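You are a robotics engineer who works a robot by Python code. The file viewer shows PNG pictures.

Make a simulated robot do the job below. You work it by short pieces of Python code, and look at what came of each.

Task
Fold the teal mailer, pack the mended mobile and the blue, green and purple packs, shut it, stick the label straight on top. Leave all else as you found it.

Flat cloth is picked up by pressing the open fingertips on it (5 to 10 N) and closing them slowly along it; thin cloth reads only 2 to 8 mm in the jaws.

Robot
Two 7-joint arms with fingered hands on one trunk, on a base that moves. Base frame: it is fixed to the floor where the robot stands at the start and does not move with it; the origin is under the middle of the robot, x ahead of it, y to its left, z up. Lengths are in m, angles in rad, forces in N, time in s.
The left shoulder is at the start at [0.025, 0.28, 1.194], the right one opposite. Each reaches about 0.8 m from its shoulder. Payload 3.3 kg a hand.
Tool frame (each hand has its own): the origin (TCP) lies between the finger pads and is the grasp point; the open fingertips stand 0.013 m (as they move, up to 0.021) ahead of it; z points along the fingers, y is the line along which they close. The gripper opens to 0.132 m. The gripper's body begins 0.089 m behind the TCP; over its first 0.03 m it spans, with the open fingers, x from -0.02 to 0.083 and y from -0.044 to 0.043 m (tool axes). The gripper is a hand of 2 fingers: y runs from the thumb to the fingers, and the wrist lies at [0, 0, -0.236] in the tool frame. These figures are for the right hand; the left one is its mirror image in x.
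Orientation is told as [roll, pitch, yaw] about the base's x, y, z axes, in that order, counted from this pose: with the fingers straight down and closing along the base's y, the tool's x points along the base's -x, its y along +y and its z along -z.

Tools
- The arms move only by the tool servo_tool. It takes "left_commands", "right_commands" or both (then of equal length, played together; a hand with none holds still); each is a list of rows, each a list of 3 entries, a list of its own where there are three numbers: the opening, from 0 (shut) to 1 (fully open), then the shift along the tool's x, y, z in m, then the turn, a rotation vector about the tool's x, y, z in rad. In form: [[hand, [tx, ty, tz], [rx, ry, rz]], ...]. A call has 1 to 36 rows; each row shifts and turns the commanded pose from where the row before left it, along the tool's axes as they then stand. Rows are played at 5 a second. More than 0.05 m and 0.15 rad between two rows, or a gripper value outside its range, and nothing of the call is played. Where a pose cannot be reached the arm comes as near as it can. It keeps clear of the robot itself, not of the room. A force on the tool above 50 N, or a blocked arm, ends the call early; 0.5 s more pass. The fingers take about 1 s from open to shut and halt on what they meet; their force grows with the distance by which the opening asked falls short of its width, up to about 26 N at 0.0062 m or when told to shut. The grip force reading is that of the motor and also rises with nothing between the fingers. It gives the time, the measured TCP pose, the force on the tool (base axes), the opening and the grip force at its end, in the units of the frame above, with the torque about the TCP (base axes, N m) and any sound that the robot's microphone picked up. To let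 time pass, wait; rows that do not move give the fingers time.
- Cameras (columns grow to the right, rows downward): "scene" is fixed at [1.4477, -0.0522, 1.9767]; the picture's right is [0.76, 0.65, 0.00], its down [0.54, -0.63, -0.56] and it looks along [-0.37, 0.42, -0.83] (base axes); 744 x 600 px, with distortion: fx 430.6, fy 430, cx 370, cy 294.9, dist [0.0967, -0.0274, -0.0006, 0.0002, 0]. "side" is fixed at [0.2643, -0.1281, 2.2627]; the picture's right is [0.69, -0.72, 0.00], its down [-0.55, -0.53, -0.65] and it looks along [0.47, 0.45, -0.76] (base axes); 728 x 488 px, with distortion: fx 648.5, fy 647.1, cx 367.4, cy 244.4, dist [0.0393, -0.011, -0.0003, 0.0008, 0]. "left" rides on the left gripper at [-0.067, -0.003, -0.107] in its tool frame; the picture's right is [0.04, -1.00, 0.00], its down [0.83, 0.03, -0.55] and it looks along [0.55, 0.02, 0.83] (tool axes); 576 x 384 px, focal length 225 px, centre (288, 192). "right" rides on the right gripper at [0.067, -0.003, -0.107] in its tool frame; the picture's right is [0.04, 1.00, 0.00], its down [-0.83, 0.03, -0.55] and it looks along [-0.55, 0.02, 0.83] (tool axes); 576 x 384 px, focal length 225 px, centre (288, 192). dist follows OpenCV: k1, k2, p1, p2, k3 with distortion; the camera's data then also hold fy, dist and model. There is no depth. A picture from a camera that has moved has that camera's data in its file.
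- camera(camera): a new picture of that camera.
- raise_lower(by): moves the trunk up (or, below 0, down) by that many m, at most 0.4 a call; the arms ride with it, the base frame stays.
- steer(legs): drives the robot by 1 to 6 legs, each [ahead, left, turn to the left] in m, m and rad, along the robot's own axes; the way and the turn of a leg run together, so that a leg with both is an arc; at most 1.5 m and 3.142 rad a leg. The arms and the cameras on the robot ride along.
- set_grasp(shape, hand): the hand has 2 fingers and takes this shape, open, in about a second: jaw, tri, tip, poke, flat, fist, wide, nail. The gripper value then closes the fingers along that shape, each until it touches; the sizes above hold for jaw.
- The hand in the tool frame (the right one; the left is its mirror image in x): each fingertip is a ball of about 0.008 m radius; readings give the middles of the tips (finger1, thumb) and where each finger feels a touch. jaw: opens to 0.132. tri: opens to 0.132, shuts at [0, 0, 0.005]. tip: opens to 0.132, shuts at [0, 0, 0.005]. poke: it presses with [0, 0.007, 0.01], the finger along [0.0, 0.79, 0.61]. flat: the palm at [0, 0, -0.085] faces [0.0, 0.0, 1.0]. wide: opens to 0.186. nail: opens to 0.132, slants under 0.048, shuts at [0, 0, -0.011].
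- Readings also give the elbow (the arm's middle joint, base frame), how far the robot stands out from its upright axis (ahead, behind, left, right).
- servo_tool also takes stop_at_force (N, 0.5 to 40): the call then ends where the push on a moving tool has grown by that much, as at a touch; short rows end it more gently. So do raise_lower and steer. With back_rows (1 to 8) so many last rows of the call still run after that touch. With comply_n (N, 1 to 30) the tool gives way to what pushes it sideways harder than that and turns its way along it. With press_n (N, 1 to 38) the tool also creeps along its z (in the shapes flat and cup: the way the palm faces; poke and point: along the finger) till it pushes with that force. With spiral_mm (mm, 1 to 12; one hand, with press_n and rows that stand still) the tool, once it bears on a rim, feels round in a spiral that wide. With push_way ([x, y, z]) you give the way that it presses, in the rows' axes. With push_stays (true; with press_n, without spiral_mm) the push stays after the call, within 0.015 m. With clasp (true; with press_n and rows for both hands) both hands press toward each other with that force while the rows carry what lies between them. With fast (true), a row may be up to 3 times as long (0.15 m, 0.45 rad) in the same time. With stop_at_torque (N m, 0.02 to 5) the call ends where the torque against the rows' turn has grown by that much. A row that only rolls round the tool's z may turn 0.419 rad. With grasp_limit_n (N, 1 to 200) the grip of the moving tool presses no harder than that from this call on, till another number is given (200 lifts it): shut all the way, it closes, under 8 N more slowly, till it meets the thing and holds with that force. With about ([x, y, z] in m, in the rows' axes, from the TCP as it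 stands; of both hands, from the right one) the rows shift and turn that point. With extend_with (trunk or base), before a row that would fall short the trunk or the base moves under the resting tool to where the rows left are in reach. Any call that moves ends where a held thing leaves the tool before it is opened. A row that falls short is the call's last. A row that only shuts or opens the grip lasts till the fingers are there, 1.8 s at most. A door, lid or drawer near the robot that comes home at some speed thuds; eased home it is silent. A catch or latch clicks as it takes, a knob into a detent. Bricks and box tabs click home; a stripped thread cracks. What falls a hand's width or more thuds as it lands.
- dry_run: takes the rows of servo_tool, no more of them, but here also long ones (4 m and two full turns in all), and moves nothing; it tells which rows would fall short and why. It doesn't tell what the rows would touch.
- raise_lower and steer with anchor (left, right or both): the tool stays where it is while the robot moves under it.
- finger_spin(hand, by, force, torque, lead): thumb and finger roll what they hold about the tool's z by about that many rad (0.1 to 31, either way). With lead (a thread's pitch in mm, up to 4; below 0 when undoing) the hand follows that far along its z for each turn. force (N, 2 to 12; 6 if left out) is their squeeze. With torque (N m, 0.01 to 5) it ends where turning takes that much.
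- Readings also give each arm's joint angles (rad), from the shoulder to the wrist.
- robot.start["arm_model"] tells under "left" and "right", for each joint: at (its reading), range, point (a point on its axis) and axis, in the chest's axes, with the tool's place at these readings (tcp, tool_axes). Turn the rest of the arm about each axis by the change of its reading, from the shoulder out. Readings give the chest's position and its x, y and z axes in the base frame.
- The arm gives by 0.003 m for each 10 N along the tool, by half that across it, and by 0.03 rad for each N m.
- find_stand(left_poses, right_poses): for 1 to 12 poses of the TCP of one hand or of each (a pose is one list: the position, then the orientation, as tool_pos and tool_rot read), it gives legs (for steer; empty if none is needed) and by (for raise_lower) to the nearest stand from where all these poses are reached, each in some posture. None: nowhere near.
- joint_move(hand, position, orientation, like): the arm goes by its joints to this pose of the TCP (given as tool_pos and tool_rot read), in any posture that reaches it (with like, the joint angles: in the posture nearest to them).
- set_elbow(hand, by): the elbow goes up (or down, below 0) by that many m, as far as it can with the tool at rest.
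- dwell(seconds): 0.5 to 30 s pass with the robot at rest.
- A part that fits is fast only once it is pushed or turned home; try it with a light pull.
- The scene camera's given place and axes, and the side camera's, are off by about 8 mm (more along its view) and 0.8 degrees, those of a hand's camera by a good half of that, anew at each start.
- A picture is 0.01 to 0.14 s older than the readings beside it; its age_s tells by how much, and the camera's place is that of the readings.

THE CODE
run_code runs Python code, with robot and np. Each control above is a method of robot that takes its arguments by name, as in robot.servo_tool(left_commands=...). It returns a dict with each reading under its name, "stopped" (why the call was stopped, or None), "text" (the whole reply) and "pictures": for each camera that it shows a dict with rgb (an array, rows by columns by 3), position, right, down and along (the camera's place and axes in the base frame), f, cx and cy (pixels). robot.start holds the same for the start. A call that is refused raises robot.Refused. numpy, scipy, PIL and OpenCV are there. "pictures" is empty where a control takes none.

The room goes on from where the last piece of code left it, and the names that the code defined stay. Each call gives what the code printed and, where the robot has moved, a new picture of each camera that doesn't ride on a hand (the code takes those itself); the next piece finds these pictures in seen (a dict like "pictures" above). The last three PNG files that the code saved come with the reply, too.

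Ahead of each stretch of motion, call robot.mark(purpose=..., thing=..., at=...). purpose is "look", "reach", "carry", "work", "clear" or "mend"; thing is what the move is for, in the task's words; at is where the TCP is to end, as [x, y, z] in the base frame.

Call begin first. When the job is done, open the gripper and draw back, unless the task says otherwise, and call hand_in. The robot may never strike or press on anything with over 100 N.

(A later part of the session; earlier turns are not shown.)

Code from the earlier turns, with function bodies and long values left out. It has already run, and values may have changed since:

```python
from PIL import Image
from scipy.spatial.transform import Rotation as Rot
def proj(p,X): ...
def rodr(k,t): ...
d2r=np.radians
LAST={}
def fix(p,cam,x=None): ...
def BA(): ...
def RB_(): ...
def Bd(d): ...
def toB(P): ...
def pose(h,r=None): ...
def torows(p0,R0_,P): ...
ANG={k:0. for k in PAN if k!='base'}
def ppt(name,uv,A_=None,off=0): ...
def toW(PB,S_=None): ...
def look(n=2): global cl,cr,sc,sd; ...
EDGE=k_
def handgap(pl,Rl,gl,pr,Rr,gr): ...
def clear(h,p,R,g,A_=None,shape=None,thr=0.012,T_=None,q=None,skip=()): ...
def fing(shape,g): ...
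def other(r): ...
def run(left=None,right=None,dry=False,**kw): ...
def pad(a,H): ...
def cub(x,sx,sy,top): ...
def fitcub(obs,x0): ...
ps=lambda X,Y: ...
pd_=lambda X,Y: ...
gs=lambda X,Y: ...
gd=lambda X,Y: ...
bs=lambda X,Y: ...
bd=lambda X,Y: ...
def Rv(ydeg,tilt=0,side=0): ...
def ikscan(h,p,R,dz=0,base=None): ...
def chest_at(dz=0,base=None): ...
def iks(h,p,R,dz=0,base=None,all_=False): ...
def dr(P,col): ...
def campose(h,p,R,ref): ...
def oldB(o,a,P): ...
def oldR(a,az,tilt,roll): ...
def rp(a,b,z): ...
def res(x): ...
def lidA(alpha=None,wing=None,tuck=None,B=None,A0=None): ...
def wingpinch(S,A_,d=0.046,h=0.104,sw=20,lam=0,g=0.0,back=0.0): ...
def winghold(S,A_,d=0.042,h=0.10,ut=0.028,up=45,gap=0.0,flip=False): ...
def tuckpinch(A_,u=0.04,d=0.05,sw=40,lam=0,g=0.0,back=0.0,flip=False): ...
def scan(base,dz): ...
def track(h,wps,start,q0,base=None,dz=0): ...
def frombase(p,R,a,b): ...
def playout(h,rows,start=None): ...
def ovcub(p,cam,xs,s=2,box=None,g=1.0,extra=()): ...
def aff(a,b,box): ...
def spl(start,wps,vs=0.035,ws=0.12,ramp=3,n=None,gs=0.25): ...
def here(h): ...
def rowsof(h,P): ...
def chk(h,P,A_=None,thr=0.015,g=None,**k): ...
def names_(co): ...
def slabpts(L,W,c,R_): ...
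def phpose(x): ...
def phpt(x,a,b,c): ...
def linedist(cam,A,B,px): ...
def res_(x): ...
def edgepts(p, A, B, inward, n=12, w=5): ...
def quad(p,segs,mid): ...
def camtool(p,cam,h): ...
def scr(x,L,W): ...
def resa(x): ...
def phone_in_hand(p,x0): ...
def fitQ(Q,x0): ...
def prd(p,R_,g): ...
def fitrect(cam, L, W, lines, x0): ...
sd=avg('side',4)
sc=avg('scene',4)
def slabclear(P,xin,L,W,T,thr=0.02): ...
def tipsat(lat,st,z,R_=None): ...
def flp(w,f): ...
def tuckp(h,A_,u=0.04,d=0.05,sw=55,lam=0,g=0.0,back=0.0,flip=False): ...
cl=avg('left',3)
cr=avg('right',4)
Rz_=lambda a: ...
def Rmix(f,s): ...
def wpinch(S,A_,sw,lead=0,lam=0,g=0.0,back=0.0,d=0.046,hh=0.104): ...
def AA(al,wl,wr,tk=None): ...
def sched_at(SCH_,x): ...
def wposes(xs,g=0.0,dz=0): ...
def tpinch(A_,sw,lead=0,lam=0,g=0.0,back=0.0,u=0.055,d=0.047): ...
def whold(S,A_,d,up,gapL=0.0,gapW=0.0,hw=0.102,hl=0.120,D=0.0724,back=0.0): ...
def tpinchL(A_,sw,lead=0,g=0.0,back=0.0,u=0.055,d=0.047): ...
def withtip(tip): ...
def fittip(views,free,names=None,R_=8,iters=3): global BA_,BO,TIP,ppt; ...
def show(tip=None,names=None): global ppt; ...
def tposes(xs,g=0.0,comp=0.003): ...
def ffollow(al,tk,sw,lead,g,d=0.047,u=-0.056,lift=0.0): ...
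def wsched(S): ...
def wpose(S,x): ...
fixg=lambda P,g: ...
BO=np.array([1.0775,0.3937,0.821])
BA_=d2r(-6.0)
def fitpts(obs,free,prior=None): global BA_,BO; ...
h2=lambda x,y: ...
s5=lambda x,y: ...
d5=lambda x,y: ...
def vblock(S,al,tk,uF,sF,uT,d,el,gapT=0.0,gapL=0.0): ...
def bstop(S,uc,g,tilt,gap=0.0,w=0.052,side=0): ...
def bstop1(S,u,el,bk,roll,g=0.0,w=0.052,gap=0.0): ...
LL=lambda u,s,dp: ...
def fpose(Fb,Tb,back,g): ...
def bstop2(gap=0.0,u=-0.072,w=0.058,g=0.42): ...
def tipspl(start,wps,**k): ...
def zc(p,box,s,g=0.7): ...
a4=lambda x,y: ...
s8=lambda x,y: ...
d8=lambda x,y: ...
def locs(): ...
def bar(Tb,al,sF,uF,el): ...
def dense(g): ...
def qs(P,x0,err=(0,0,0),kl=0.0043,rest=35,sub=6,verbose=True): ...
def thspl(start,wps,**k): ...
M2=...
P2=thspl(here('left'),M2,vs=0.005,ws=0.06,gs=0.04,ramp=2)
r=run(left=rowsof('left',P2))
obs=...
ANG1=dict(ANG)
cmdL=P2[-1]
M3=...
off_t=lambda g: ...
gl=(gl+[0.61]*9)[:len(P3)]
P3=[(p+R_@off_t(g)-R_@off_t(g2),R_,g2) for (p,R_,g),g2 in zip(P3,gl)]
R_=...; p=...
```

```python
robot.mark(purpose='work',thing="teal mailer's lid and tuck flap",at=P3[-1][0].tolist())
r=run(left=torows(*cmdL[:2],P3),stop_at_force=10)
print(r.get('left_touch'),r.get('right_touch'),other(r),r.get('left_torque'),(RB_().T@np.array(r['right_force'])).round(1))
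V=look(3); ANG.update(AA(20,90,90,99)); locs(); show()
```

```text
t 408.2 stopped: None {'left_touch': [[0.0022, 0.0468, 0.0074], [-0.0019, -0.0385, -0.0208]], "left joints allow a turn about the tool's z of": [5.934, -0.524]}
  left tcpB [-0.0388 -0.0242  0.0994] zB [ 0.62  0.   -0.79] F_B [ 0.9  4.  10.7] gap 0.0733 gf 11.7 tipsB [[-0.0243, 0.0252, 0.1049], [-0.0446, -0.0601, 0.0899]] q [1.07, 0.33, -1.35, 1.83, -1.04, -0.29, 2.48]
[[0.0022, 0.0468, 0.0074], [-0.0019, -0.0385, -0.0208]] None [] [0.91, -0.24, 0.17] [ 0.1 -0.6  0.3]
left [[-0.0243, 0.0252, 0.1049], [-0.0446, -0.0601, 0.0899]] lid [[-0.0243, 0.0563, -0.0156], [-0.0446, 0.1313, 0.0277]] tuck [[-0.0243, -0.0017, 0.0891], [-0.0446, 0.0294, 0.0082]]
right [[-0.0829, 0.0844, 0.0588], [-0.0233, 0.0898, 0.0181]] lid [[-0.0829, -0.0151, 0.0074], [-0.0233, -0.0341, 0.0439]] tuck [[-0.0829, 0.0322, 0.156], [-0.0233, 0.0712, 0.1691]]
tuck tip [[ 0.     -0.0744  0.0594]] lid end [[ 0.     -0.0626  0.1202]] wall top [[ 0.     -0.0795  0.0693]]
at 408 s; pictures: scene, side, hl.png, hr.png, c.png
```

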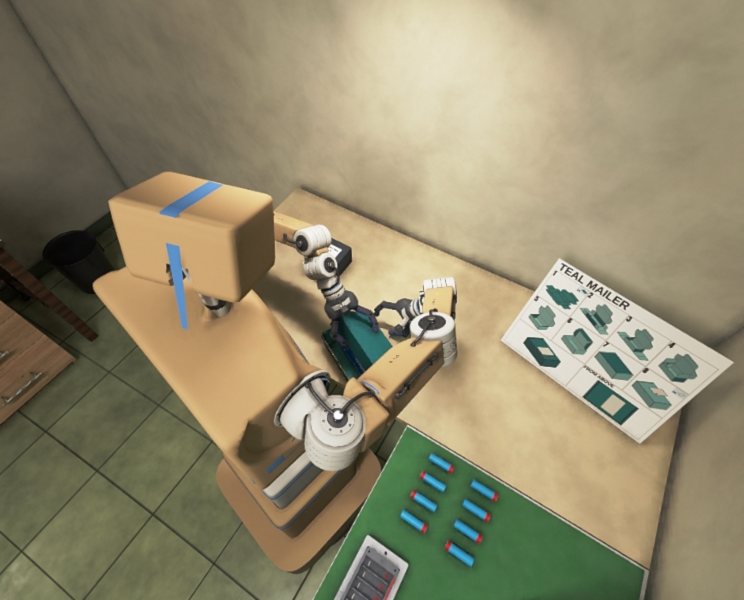

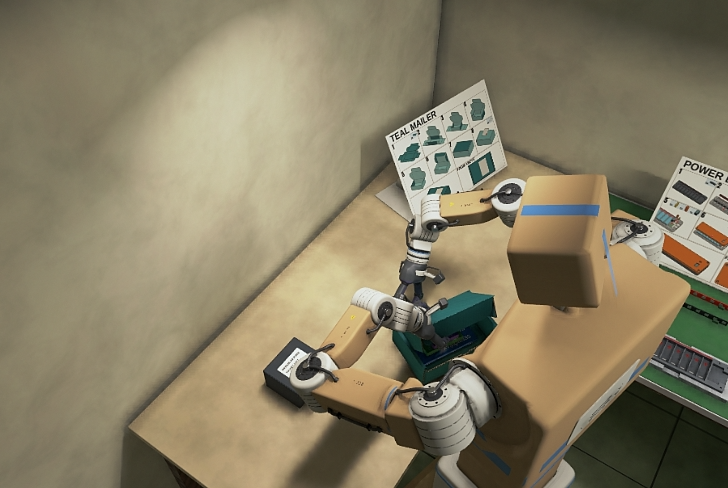

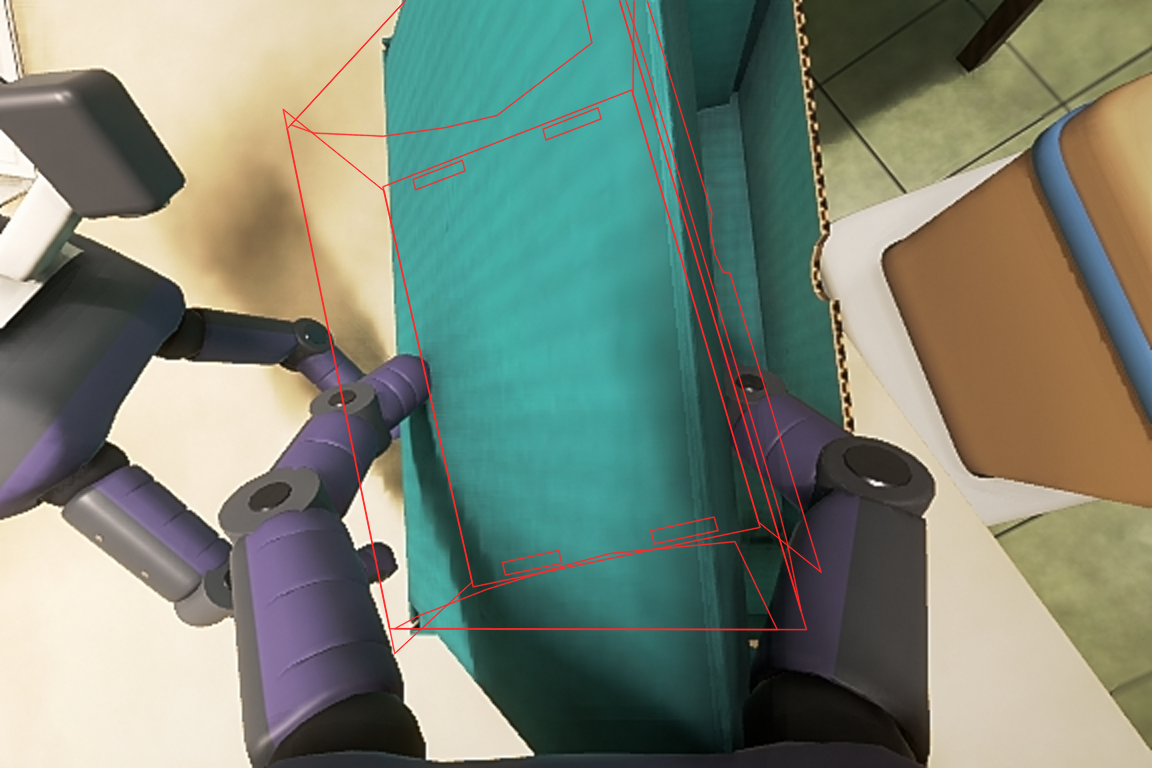

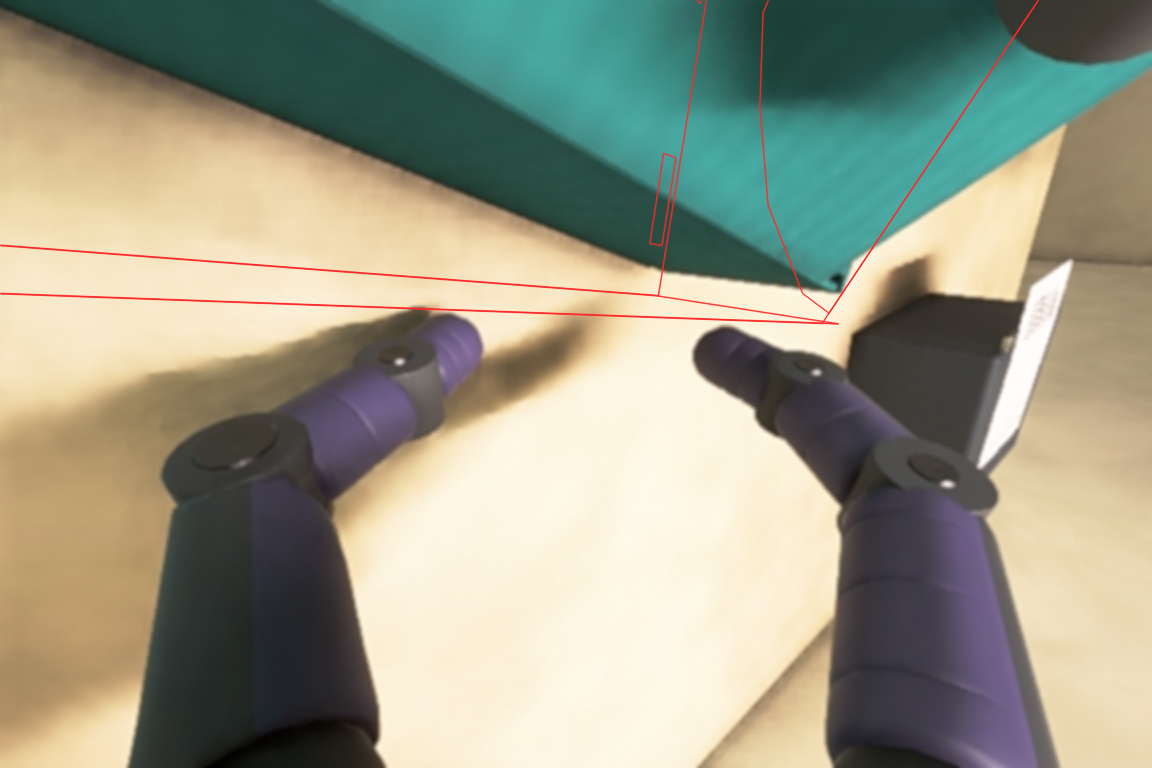

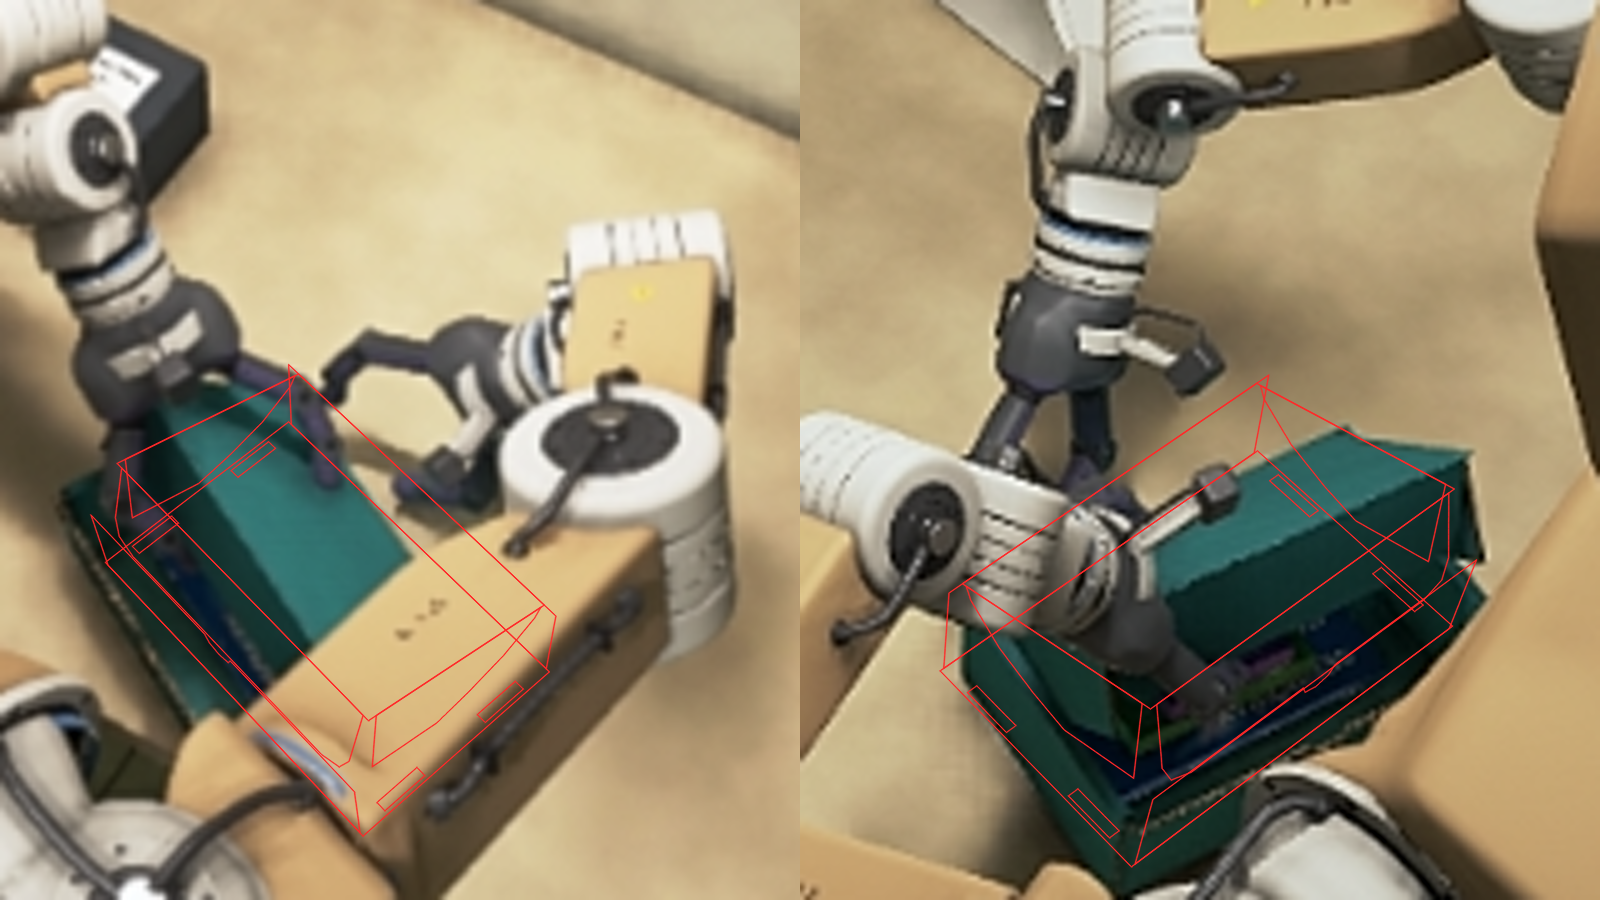

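```python
BO=BO+Bd([0,-0.03,0]); BA_+=d2r(-9); ANG.update(AA(42,90,90,120))
obs=[(cl,'left','B',(0.112,0.145),-0.001,h2(384,39),.5),(cl,'left','B',(-0.112,0.145),-0.001,h2(412,632),.5),(cl,'left','F',(0.011,-0.1435),-0.0008,h2(826,234),.5),(cl,'left','F',(-0.011,-0.1435),-0.0008,h2(835,299),.5),
(cr,'right','B',(-0.112,0.145),-0.0017,h2(835,291),.5),(cr,'right','base',(-0.1145,0.0757),-0.001,h2(650,265),.3),
(sd,'side','lid',(0.103,0.289),-0.001,d5(1472,451),1),(sd,'side','B',(0.112,0.145),-0.001,d5(1349,427),1),(sd,'side','F',(-0.112,-0.1435),-0.001,d5(1135,830),.5),(sd,'side','tuck',(0.099,0.336),-0.001,d5(1458,560),.3),(sc,'scene','F',(-0.112,-0.1435),-0.001,s5(60,495),1)]
fitpts(obs,['x','y','yaw','B','lid','tuck']); locs()
p,R_=pose('left'); print('touch B',toB(p+np.array(r['left_touch'])@R_.T).round(4),r['left_fingertips'])
C4=toW([(-.116,-.076,0),(.116,-.076,0),(.116,.076,0),(-.116,.076,0),(0,0,0)]); print('in from the edge',(C4[:,1]-np.polyval(EDGE,C4[:,0])).round(3))
show(); Image.fromarray(np.hstack([zc(sc,(305,290,385,400),8),zc(sd,(410,280,505,390),8)])).save('hr.png')
```

```text
[[-0.1, 2.5], [-0.0, -2.8], [0.1, 0.6], [-0.2, 0.8], [-1.5, -0.9], [-1.3, 0.4], [0.1, 0.2], [-1.2, -0.0], [0.4, 0.4], [0.8, -1.6], [-0.6, 2.0]]
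[1.0742 0.3597 0.821 ] -17.6 {'B': np.float64(90.2), 'lid': np.float64(44.4), 'tuck': np.float64(117.2)} alpha 45.4
left [[-0.0287, 0.0516, 0.1049], [-0.0335, -0.036, 0.0899]] lid [[-0.0287, 0.0397, -0.0081], [-0.0335, 0.0905, 0.0648]] tuck [[-0.0287, 0.0405, 0.0965], [-0.0335, 0.0821, 0.0179]]
right [[-0.097, 0.0993, 0.0588], [-0.0393, 0.1153, 0.0181]] lid [[-0.097, -0.0266, -0.0096], [-0.0393, -0.0669, 0.0076]] tuck [[-0.097, 0.0694, 0.1561], [-0.0393, 0.1032, 0.1841]]
tuck tip [[ 0.     -0.0467  0.1146]] lid end [[ 0.     -0.0274  0.1735]] wall top [[ 0.     -0.0795  0.0693]]
touch B [[-0.0296  0.0476  0.1003]
 [-0.0468 -0.0401  0.1102]] [[-0.0007, 0.0516, 0.0048], [0.0002, -0.0374, 0.0038]]
in from the edge [ 0.076 -0.031  0.106  0.213  0.091]
at 408 s; pictures: hl.png, c.png, hr.png
```

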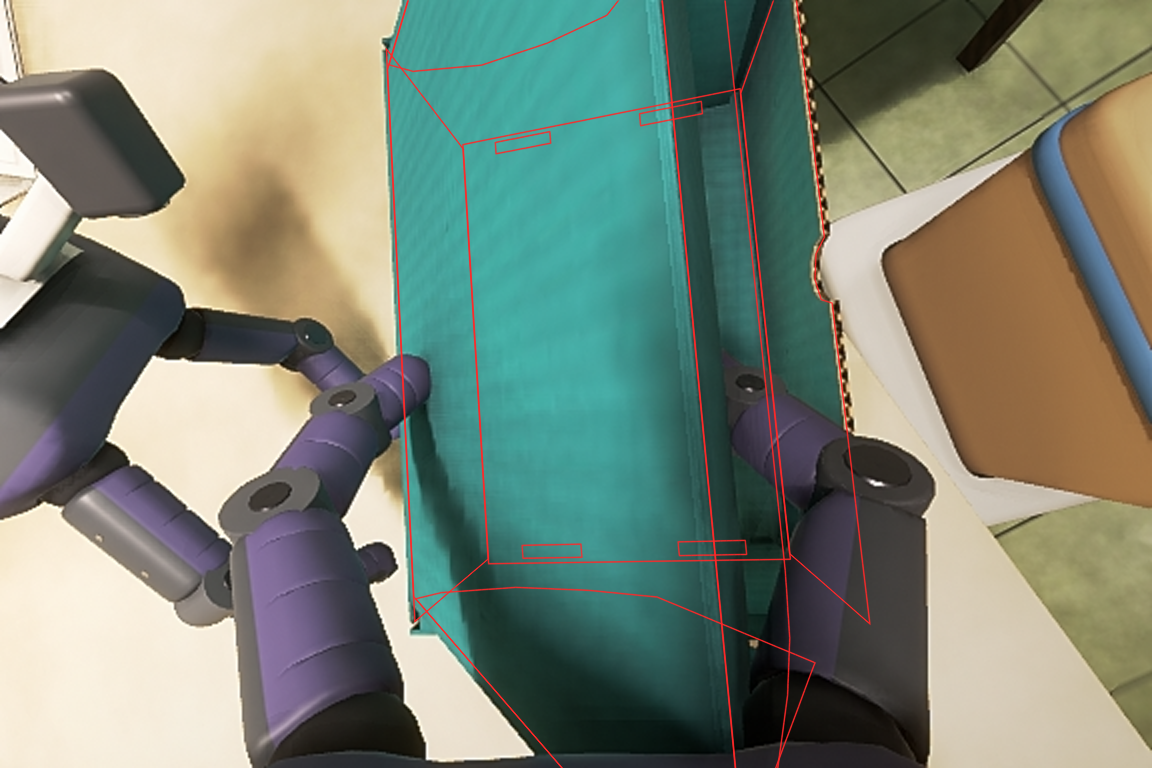

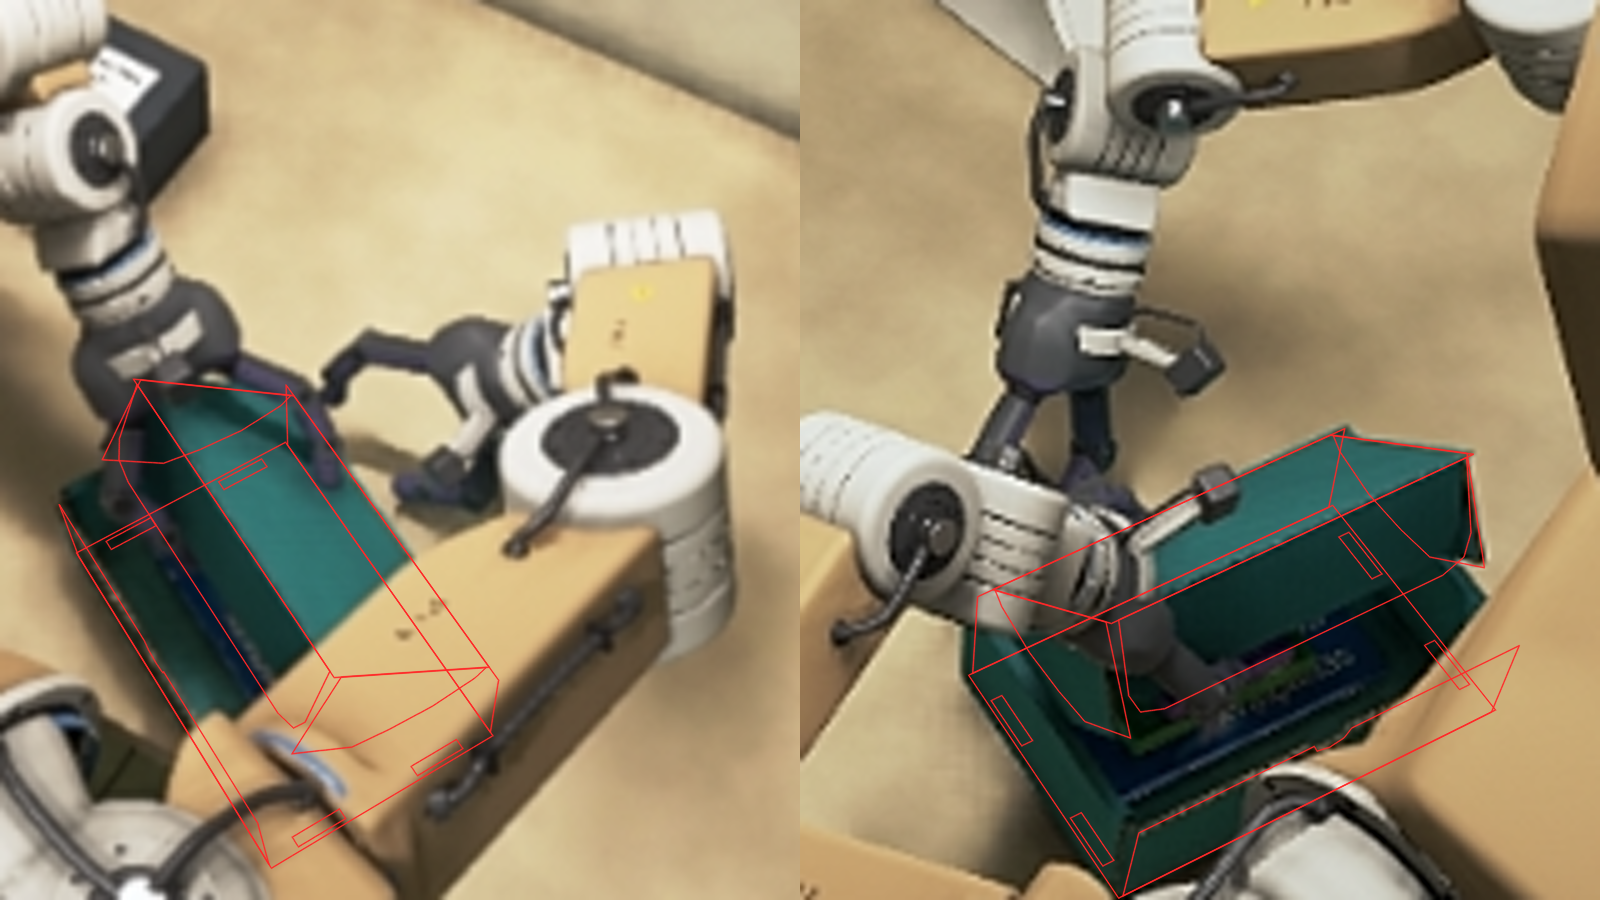

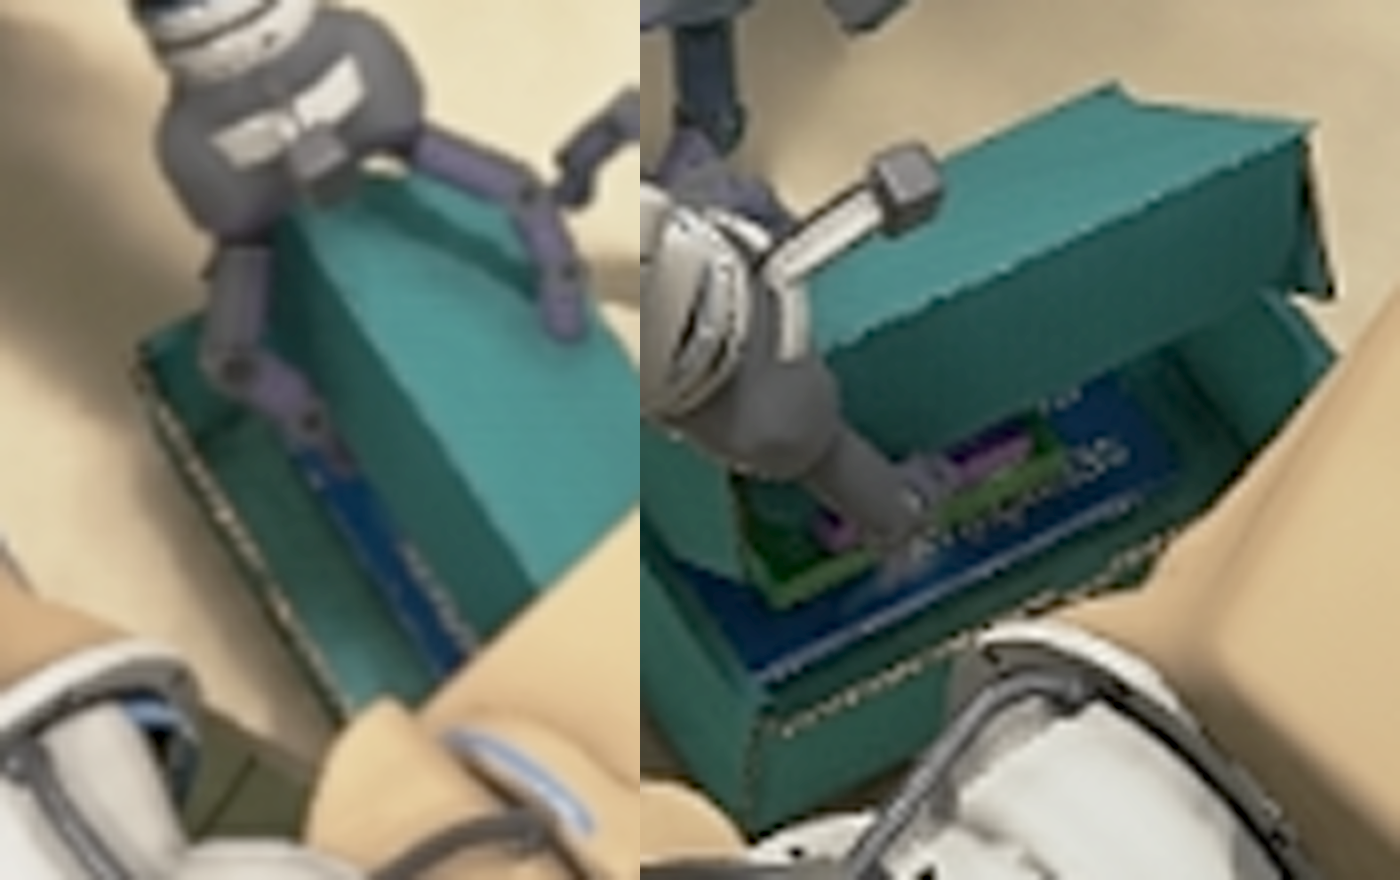

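```python
ANG['tuck']=121
print(clear('left',*here('left'),thr=0.01))
p,R_=pose('left'); Rb=RB_().T@R_; print(toB(p).round(4),Rb.round(2))
print('F',(RB_().T@np.array(r['left_force'])).round(1),'T',(RB_().T@np.array(r['left_torque'])).round(2))
Lt=(toW(ppt('lid',[(u,0.289) for u in(-0.103,-0.09,-0.07,-0.05)],None,-0.0017))-p)@R_; print('lid edge in tool',Lt.round(4))
print('cmd vs meas',((P3[-1][0]-p)@RB_()).round(4),np.degrees(RB_().T@Rot.from_matrix(P3[-1][1]@R_.T).as_rotvec()).round(1))
print(r['text'])
Image.fromarray(zc(cl,(200,180,480,384),4,0.5)).save('a.png')
```

```text
{'ftip-lid': -5, 'f0-lid': -2, 'f1-lid': 4, 'palm-lid': -13, 't0-tuck': 4, 't1-tuck': -3, 't2-tuck': 1, 'palm-tuck': -14, 'palm-wL': -7}
[-0.0342  0.0004  0.0994] [[-0.79  0.04  0.61]
 [ 0.14  0.98  0.11]
 [-0.59  0.17 -0.79]]
F [ 0.2  4.1 10.7] T [0.94 0.05 0.17]
lid edge in tool [[ 0.0062 -0.0158 -0.104 ]
 [-0.0041 -0.0153 -0.0961]
 [-0.02   -0.0146 -0.0839]
 [-0.0358 -0.0138 -0.0717]]
cmd vs meas [ 0.0004 -0.0047 -0.0035] [-1.7 -0.2 -0.4]
t: 408.2
left_tool_pos: [1.0417, 0.3704, 0.9204]
left_tool_rot: [0.216, -0.637, -0.476]
left_force: [1.4, 3.9, 10.7]
left_torque: [0.91, -0.24, 0.17]
left_finger_gap: 0.0733
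left_grasp_force: 11.7
left_shape: wide
left_fingertips: [[-0.0007, 0.0516, 0.0048], [0.0002, -0.0374, 0.0038]]
left_touch: [[0.0022, 0.0468, 0.0074], [-0.0019, -0.0385, -0.0208]]
left_joint angles: [1.066, 0.326, -1.354, 1.834, -1.045, -0.286, 2.475]
left_elbow: [0.6547, 0.3725, 1.1402]
right_tool_pos: [1.0446, 0.4841, 0.8631]
right_tool_rot: [0.62, 0.216, 1.686]
right_force: [0.0, -0.6, 0.3]
right_torque: [0.05, 0.01, -0.01]
right_finger_gap: 0.0551
right_grasp_force: 0.1
right_shape: jaw
right_fingertips: [[0.0003, 0.0365, 0.0051], [0.0004, -0.0359, 0.0047]]
right_joint angles: [1.375, 0.03, -2.016, 0.754, -0.826, 0.777, 0.82]
right_elbow: [1.268, 0.3511, 1.2047]
left joints allow a turn about the tool's z of: [5.934, -0.524]
trunk travel left (down, up): [-0.555, 0.206]
robot x, y, heading: [0.9809, 0.066, 1.492]
stands out: [0.542, 0.305, 0.405, 0.343]
chest position: [0.9814, 0.0772, 1.2739]
chest axes: [[0.0792, 0.9968, -0.0138], [-0.9969, 0.0792, -0.0002], [0.0009, 0.0138, 0.9999]]
at 408 s; pictures: a.png
```

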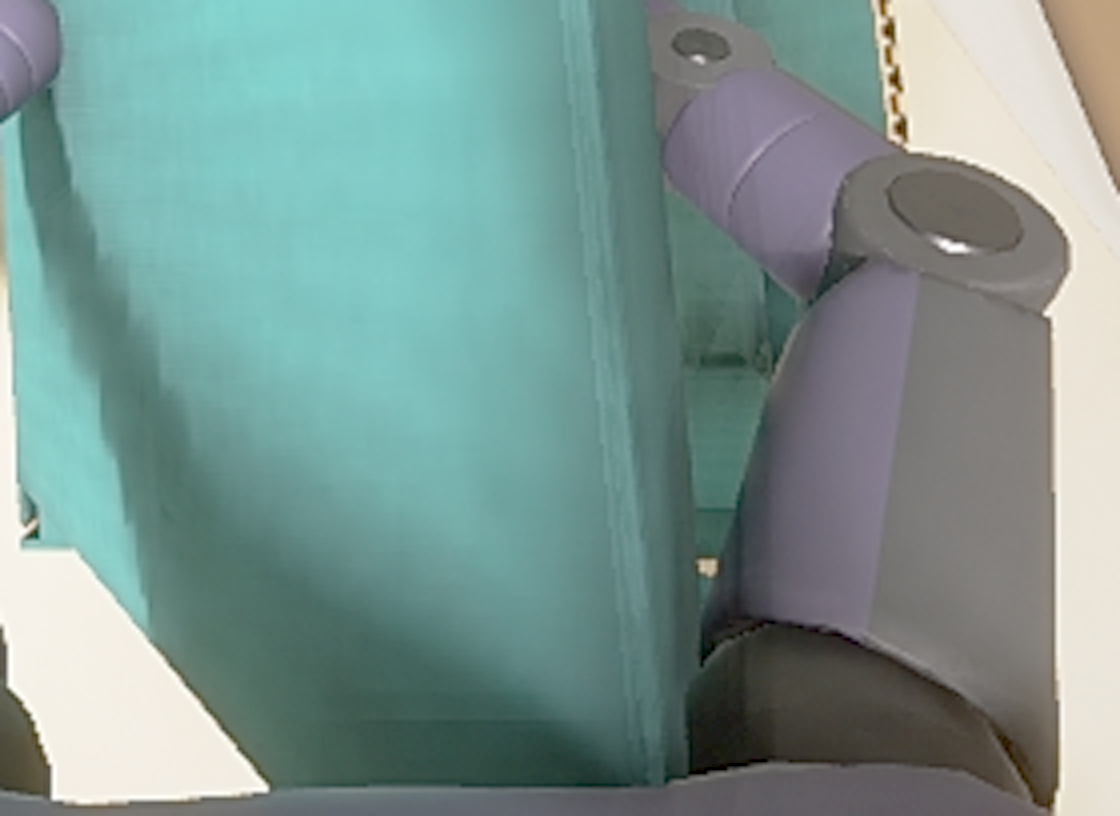

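```python
BO_old,BA_old=np.array([1.0833,0.3895,0.821]),d2r(-7.26); Rold=rodr(np.array([0,0,1.]),BA_old)
cmdL=P3[-1]
robot.mark(purpose='mend',thing='teal mailer',at=(cmdL[0]+Rold@np.array([0.002,0.0275,0.005])).tolist())
c1=(cmdL[0]+Rold@np.array([0.001,0.008,0.003]),cmdL[1],0.73)
r=run(left=torows(*cmdL[:2],[c1])+[[0.73,[0,0,0],[0,0,0]]])
cmdL=c1
print(r.get('left_touch'),r['left_fingertips'],r.get('right_touch'),other(r),(RB_().T@np.array(r['left_torque'])).round(2))
V=look(3); ANG.update(AA(43,90,90,108)); locs(); show()
```

```text
t 409.2 stopped: None {'left_touch': [None, [0.0028, -0.0264, -0.081]], "left joints allow a turn about the tool's z of": [5.934, -0.698]}
  left tcpB [-0.0346  0.0035  0.0996] zB [ 0.6   0.08 -0.79] F_B [-0.6 -2.8  3.3] gap 0.1002 gf 0.1 tipsB [[-0.0283, 0.0669, 0.1039], [-0.0343, -0.0543, 0.0877]] q [1.09, 0.3, -1.35, 1.78, -1.07, -0.24, 2.48]
[None, [0.0028, -0.0264, -0.081]] [[0.0002, 0.0636, 0.0055], [-0.0003, -0.0588, 0.0049]] None [] [0.12 0.14 0.12]
left [[-0.0283, 0.0669, 0.1039], [-0.0343, -0.0543, 0.0877]] lid [[-0.0283, 0.0268, -0.0201], [-0.0343, 0.1043, 0.0744]] tuck [[-0.0283, 0.0171, 0.1177], [-0.0343, 0.083, 0.0147]]
right [[-0.0971, 0.099, 0.0589], [-0.0394, 0.115, 0.0182]] lid [[-0.0971, -0.0274, -0.009], [-0.0394, -0.0669, 0.0098]] tuck [[-0.0971, 0.0444, 0.1658], [-0.0394, 0.0745, 0.1975]]
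tuck tip [[ 0.     -0.0588  0.113 ]] lid end [[ 0.     -0.0326  0.1692]] wall top [[ 0.     -0.0795  0.0693]]
at 410 s; pictures: scene, side, hl.png, hr.png, c.png
```

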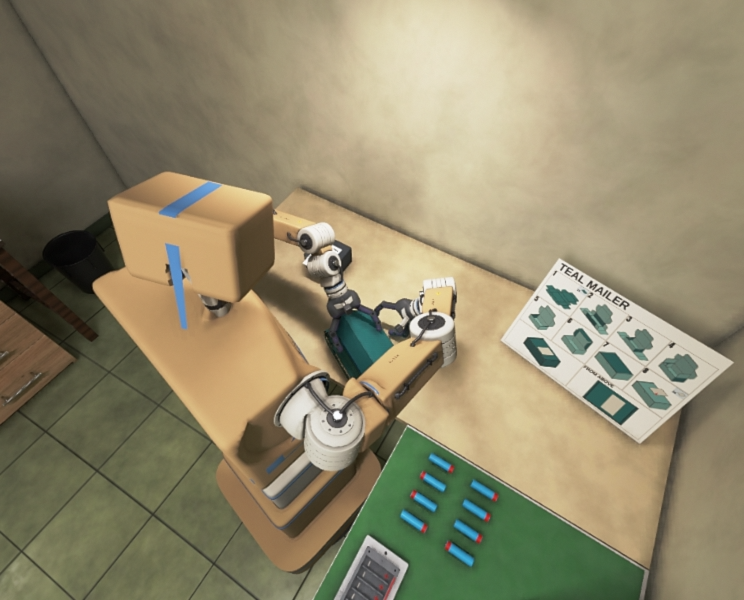

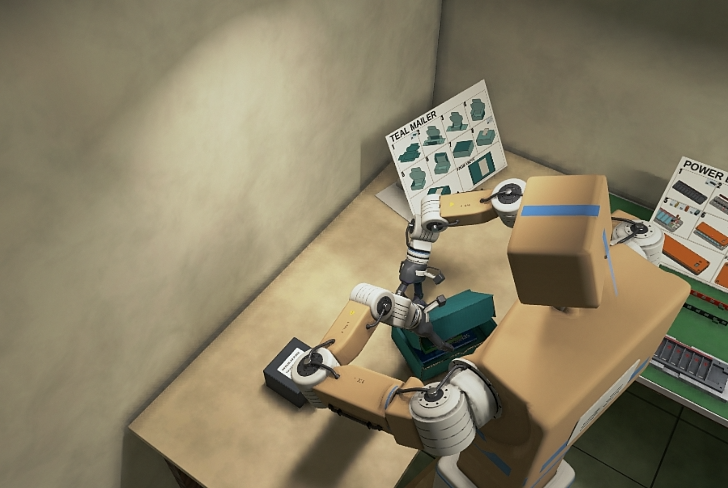

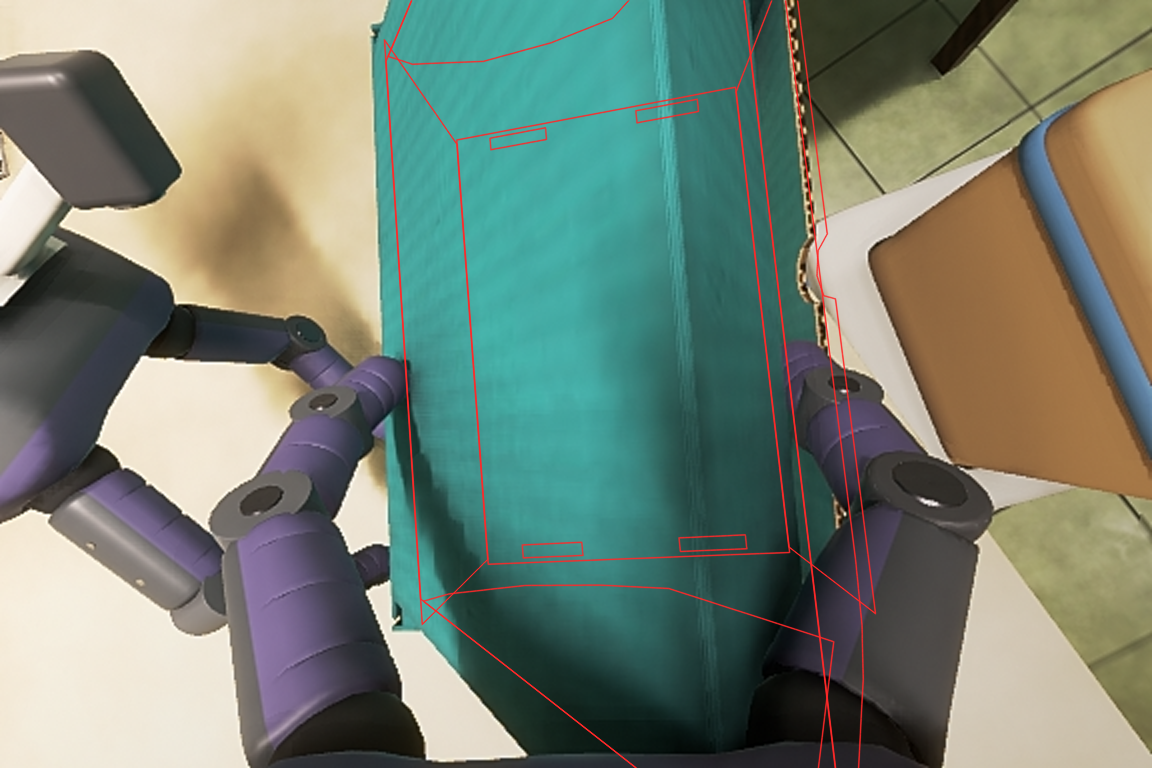

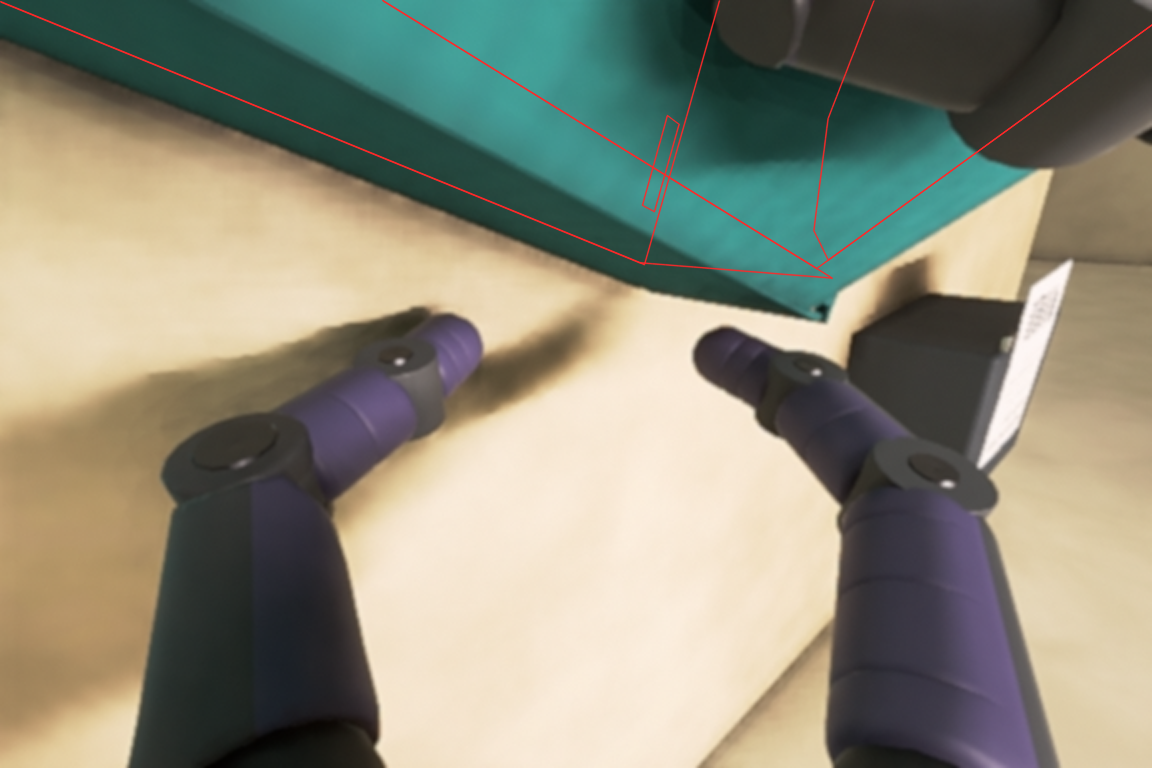

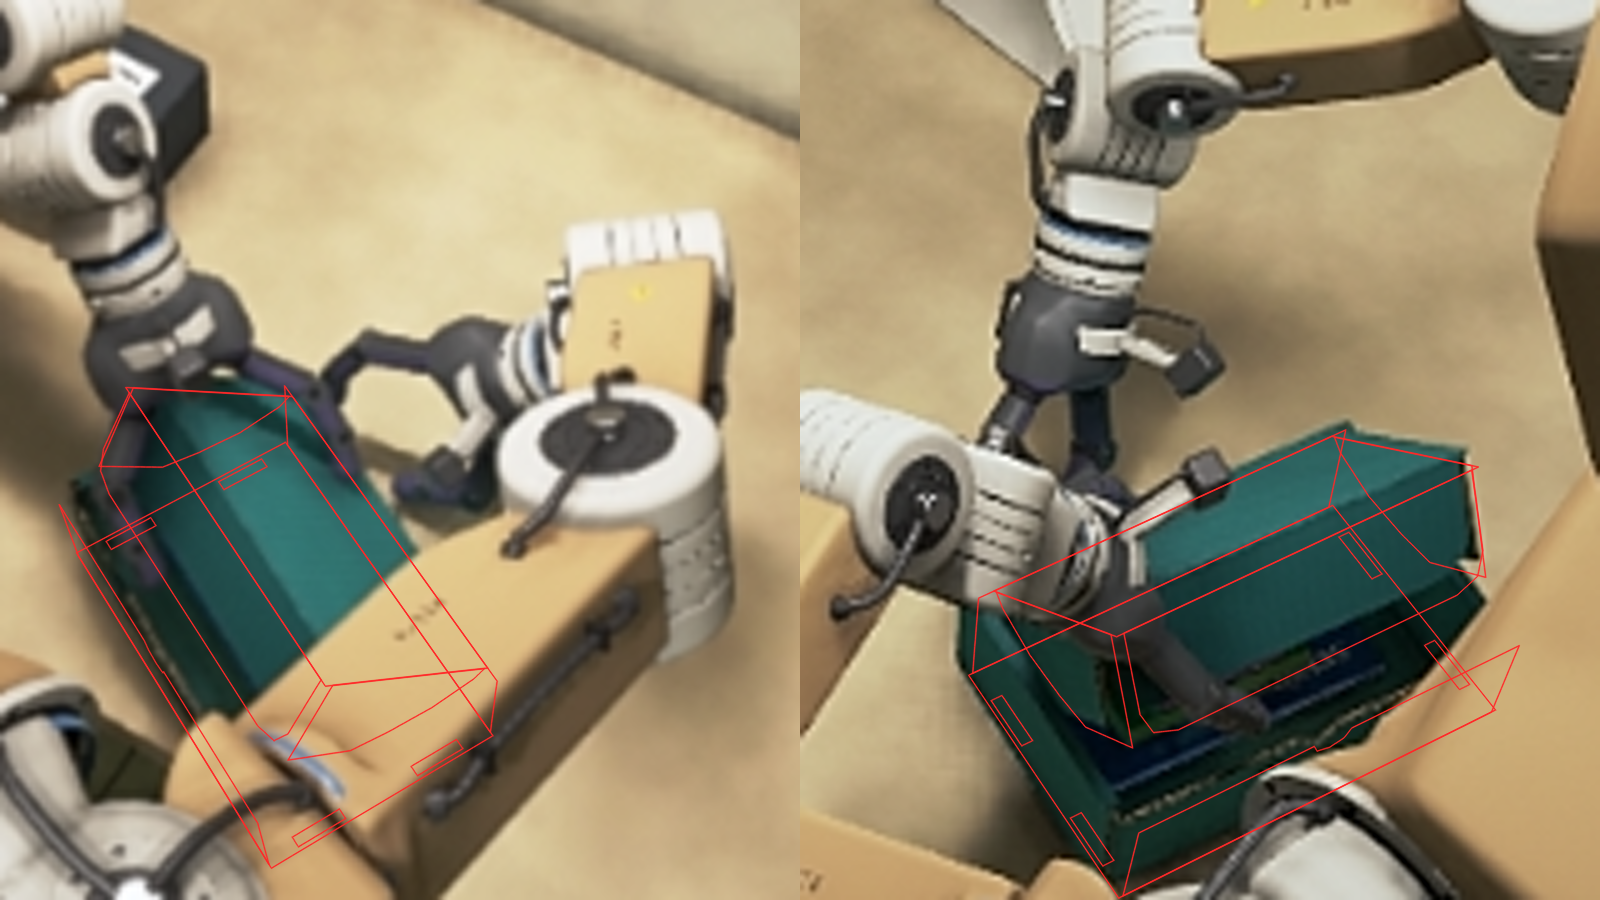

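```python
obs=[(cl,'left','B',(0.112,0.145),-0.001,h2(373,25),.5),(cl,'left','B',(-0.112,0.145),-0.001,h2(394,629),.5),(cl,'left','F',(0.011,-0.1435),-0.0008,h2(810,234),.5),(cl,'left','F',(-0.011,-0.1435),-0.0008,h2(818,302),.5),
(cr,'right','B',(-0.112,0.145),-0.0017,h2(827,322),.5),(cr,'right','base',(-0.1145,0.0757),-0.001,h2(643,288),.3),
(sd,'side','lid',(0.103,0.289),-0.001,d5(1468,449),1),(sd,'side','B',(0.112,0.145),-0.001,d5(1347,421),1),(sd,'side','F',(-0.112,-0.1435),-0.001,d5(1113,818),.5),(sc,'scene','F',(-0.112,-0.1435),-0.001,s5(73,480),1)]
fitpts(obs,['x','y','yaw','B','lid'])
def linefit(cam,cm,pan,uv,off,pts,key,rng):
    out=[]
    for val in rng:
        A_=dict(ANG); A_[key]=val; q=proj(fix(cam,cm),toW(ppt(pan,uv,A_,off))); d=q[1]-q[0]; n=np.array([d[1],-d[0]])/np.linalg.norm(d)
        out.append((round(val,1),[round(float((p_-q[0])@n),1) for p_ in pts]))
    return out
print(linefit(cl,'left','lid',[(0.03,0.289),(-0.05,0.289)],-0.0008,[h2(662,50),h2(690,420)],'lid',ANG['lid']+np.arange(-4,5,2.)))
print(linefit(sd,'side','tuck',[(0.08,0.351),(-0.03,0.351)],-0.0008,[d5(1430,572),d5(1250,652)],'tuck',np.arange(96,121,4.)))
locs(); print(clear('left',*here('left'),thr=0.008))
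p,R_=pose('left'); print('touch B',toB(p+np.array(r['left_touch'][1])@R_.T).round(4))
show(); Image.fromarray(np.hstack([zc(sc,(305,290,385,400),8),zc(sd,(410,280,505,390),8)])).save('hr.png')
```

```text
[[-0.3, 2.9], [0.2, -2.8], [0.1, 1.5], [-0.3, 0.7], [-3.6, -0.9], [-1.9, 0.3], [0.1, -0.0], [-0.7, 0.0], [1.4, 0.3], [-0.6, 3.2]]
[1.0766 0.3655 0.821 ] -18.99 {'B': np.float64(90.6), 'lid': np.float64(44.4)} alpha 45.0
[(np.float64(40.4), [29.7, 30.4]), (np.float64(42.4), [12.7, 12.6]), (np.float64(44.4), [-1.9, -2.8]), (np.float64(46.4), [-14.5, -16.0]), (np.float64(48.4), [-25.1, -27.2])]
[(np.float64(96.0), [-5.0, -5.2]), (np.float64(100.0), [-4.2, -4.4]), (np.float64(104.0), [-3.3, -3.5]), (np.float64(108.0), [-2.3, -2.5]), (np.float64(112.0), [-1.2, -1.4]), (np.float64(116.0), [-0.1, -0.2]), (np.float64(120.0), [1.2, 1.1])]
left [[-0.0303, 0.0599, 0.1039], [-0.0333, -0.0614, 0.0877]] lid [[-0.0303, 0.0328, -0.0138], [-0.0333, 0.107, 0.0834]] tuck [[-0.0303, 0.0212, 0.1101], [-0.0333, 0.0907, 0.0094]]
right [[-0.0999, 0.0903, 0.0589], [-0.0426, 0.1077, 0.0182]] lid [[-0.0999, -0.0206, -0.0035], [-0.0426, -0.0617, 0.013]] tuck [[-0.0999, 0.0475, 0.1576], [-0.0426, 0.0759, 0.1916]]
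tuck tip [[ 0.     -0.0567  0.1176]] lid end [[ 0.     -0.0285  0.1728]] wall top [[ 0.     -0.0795  0.0693]]
{'ftip-lid': -2, 'f0-lid': 1, 'f1-lid': 6, 'palm-lid': -11, 't0-tuck': 6, 't1-tuck': -8, 't2-tuck': -2, 'palm-tuck': -12, 'palm-wL': -5}
touch B [-0.0866 -0.0372  0.1586]
at 410 s; pictures: hl.png, c.png, hr.png
```

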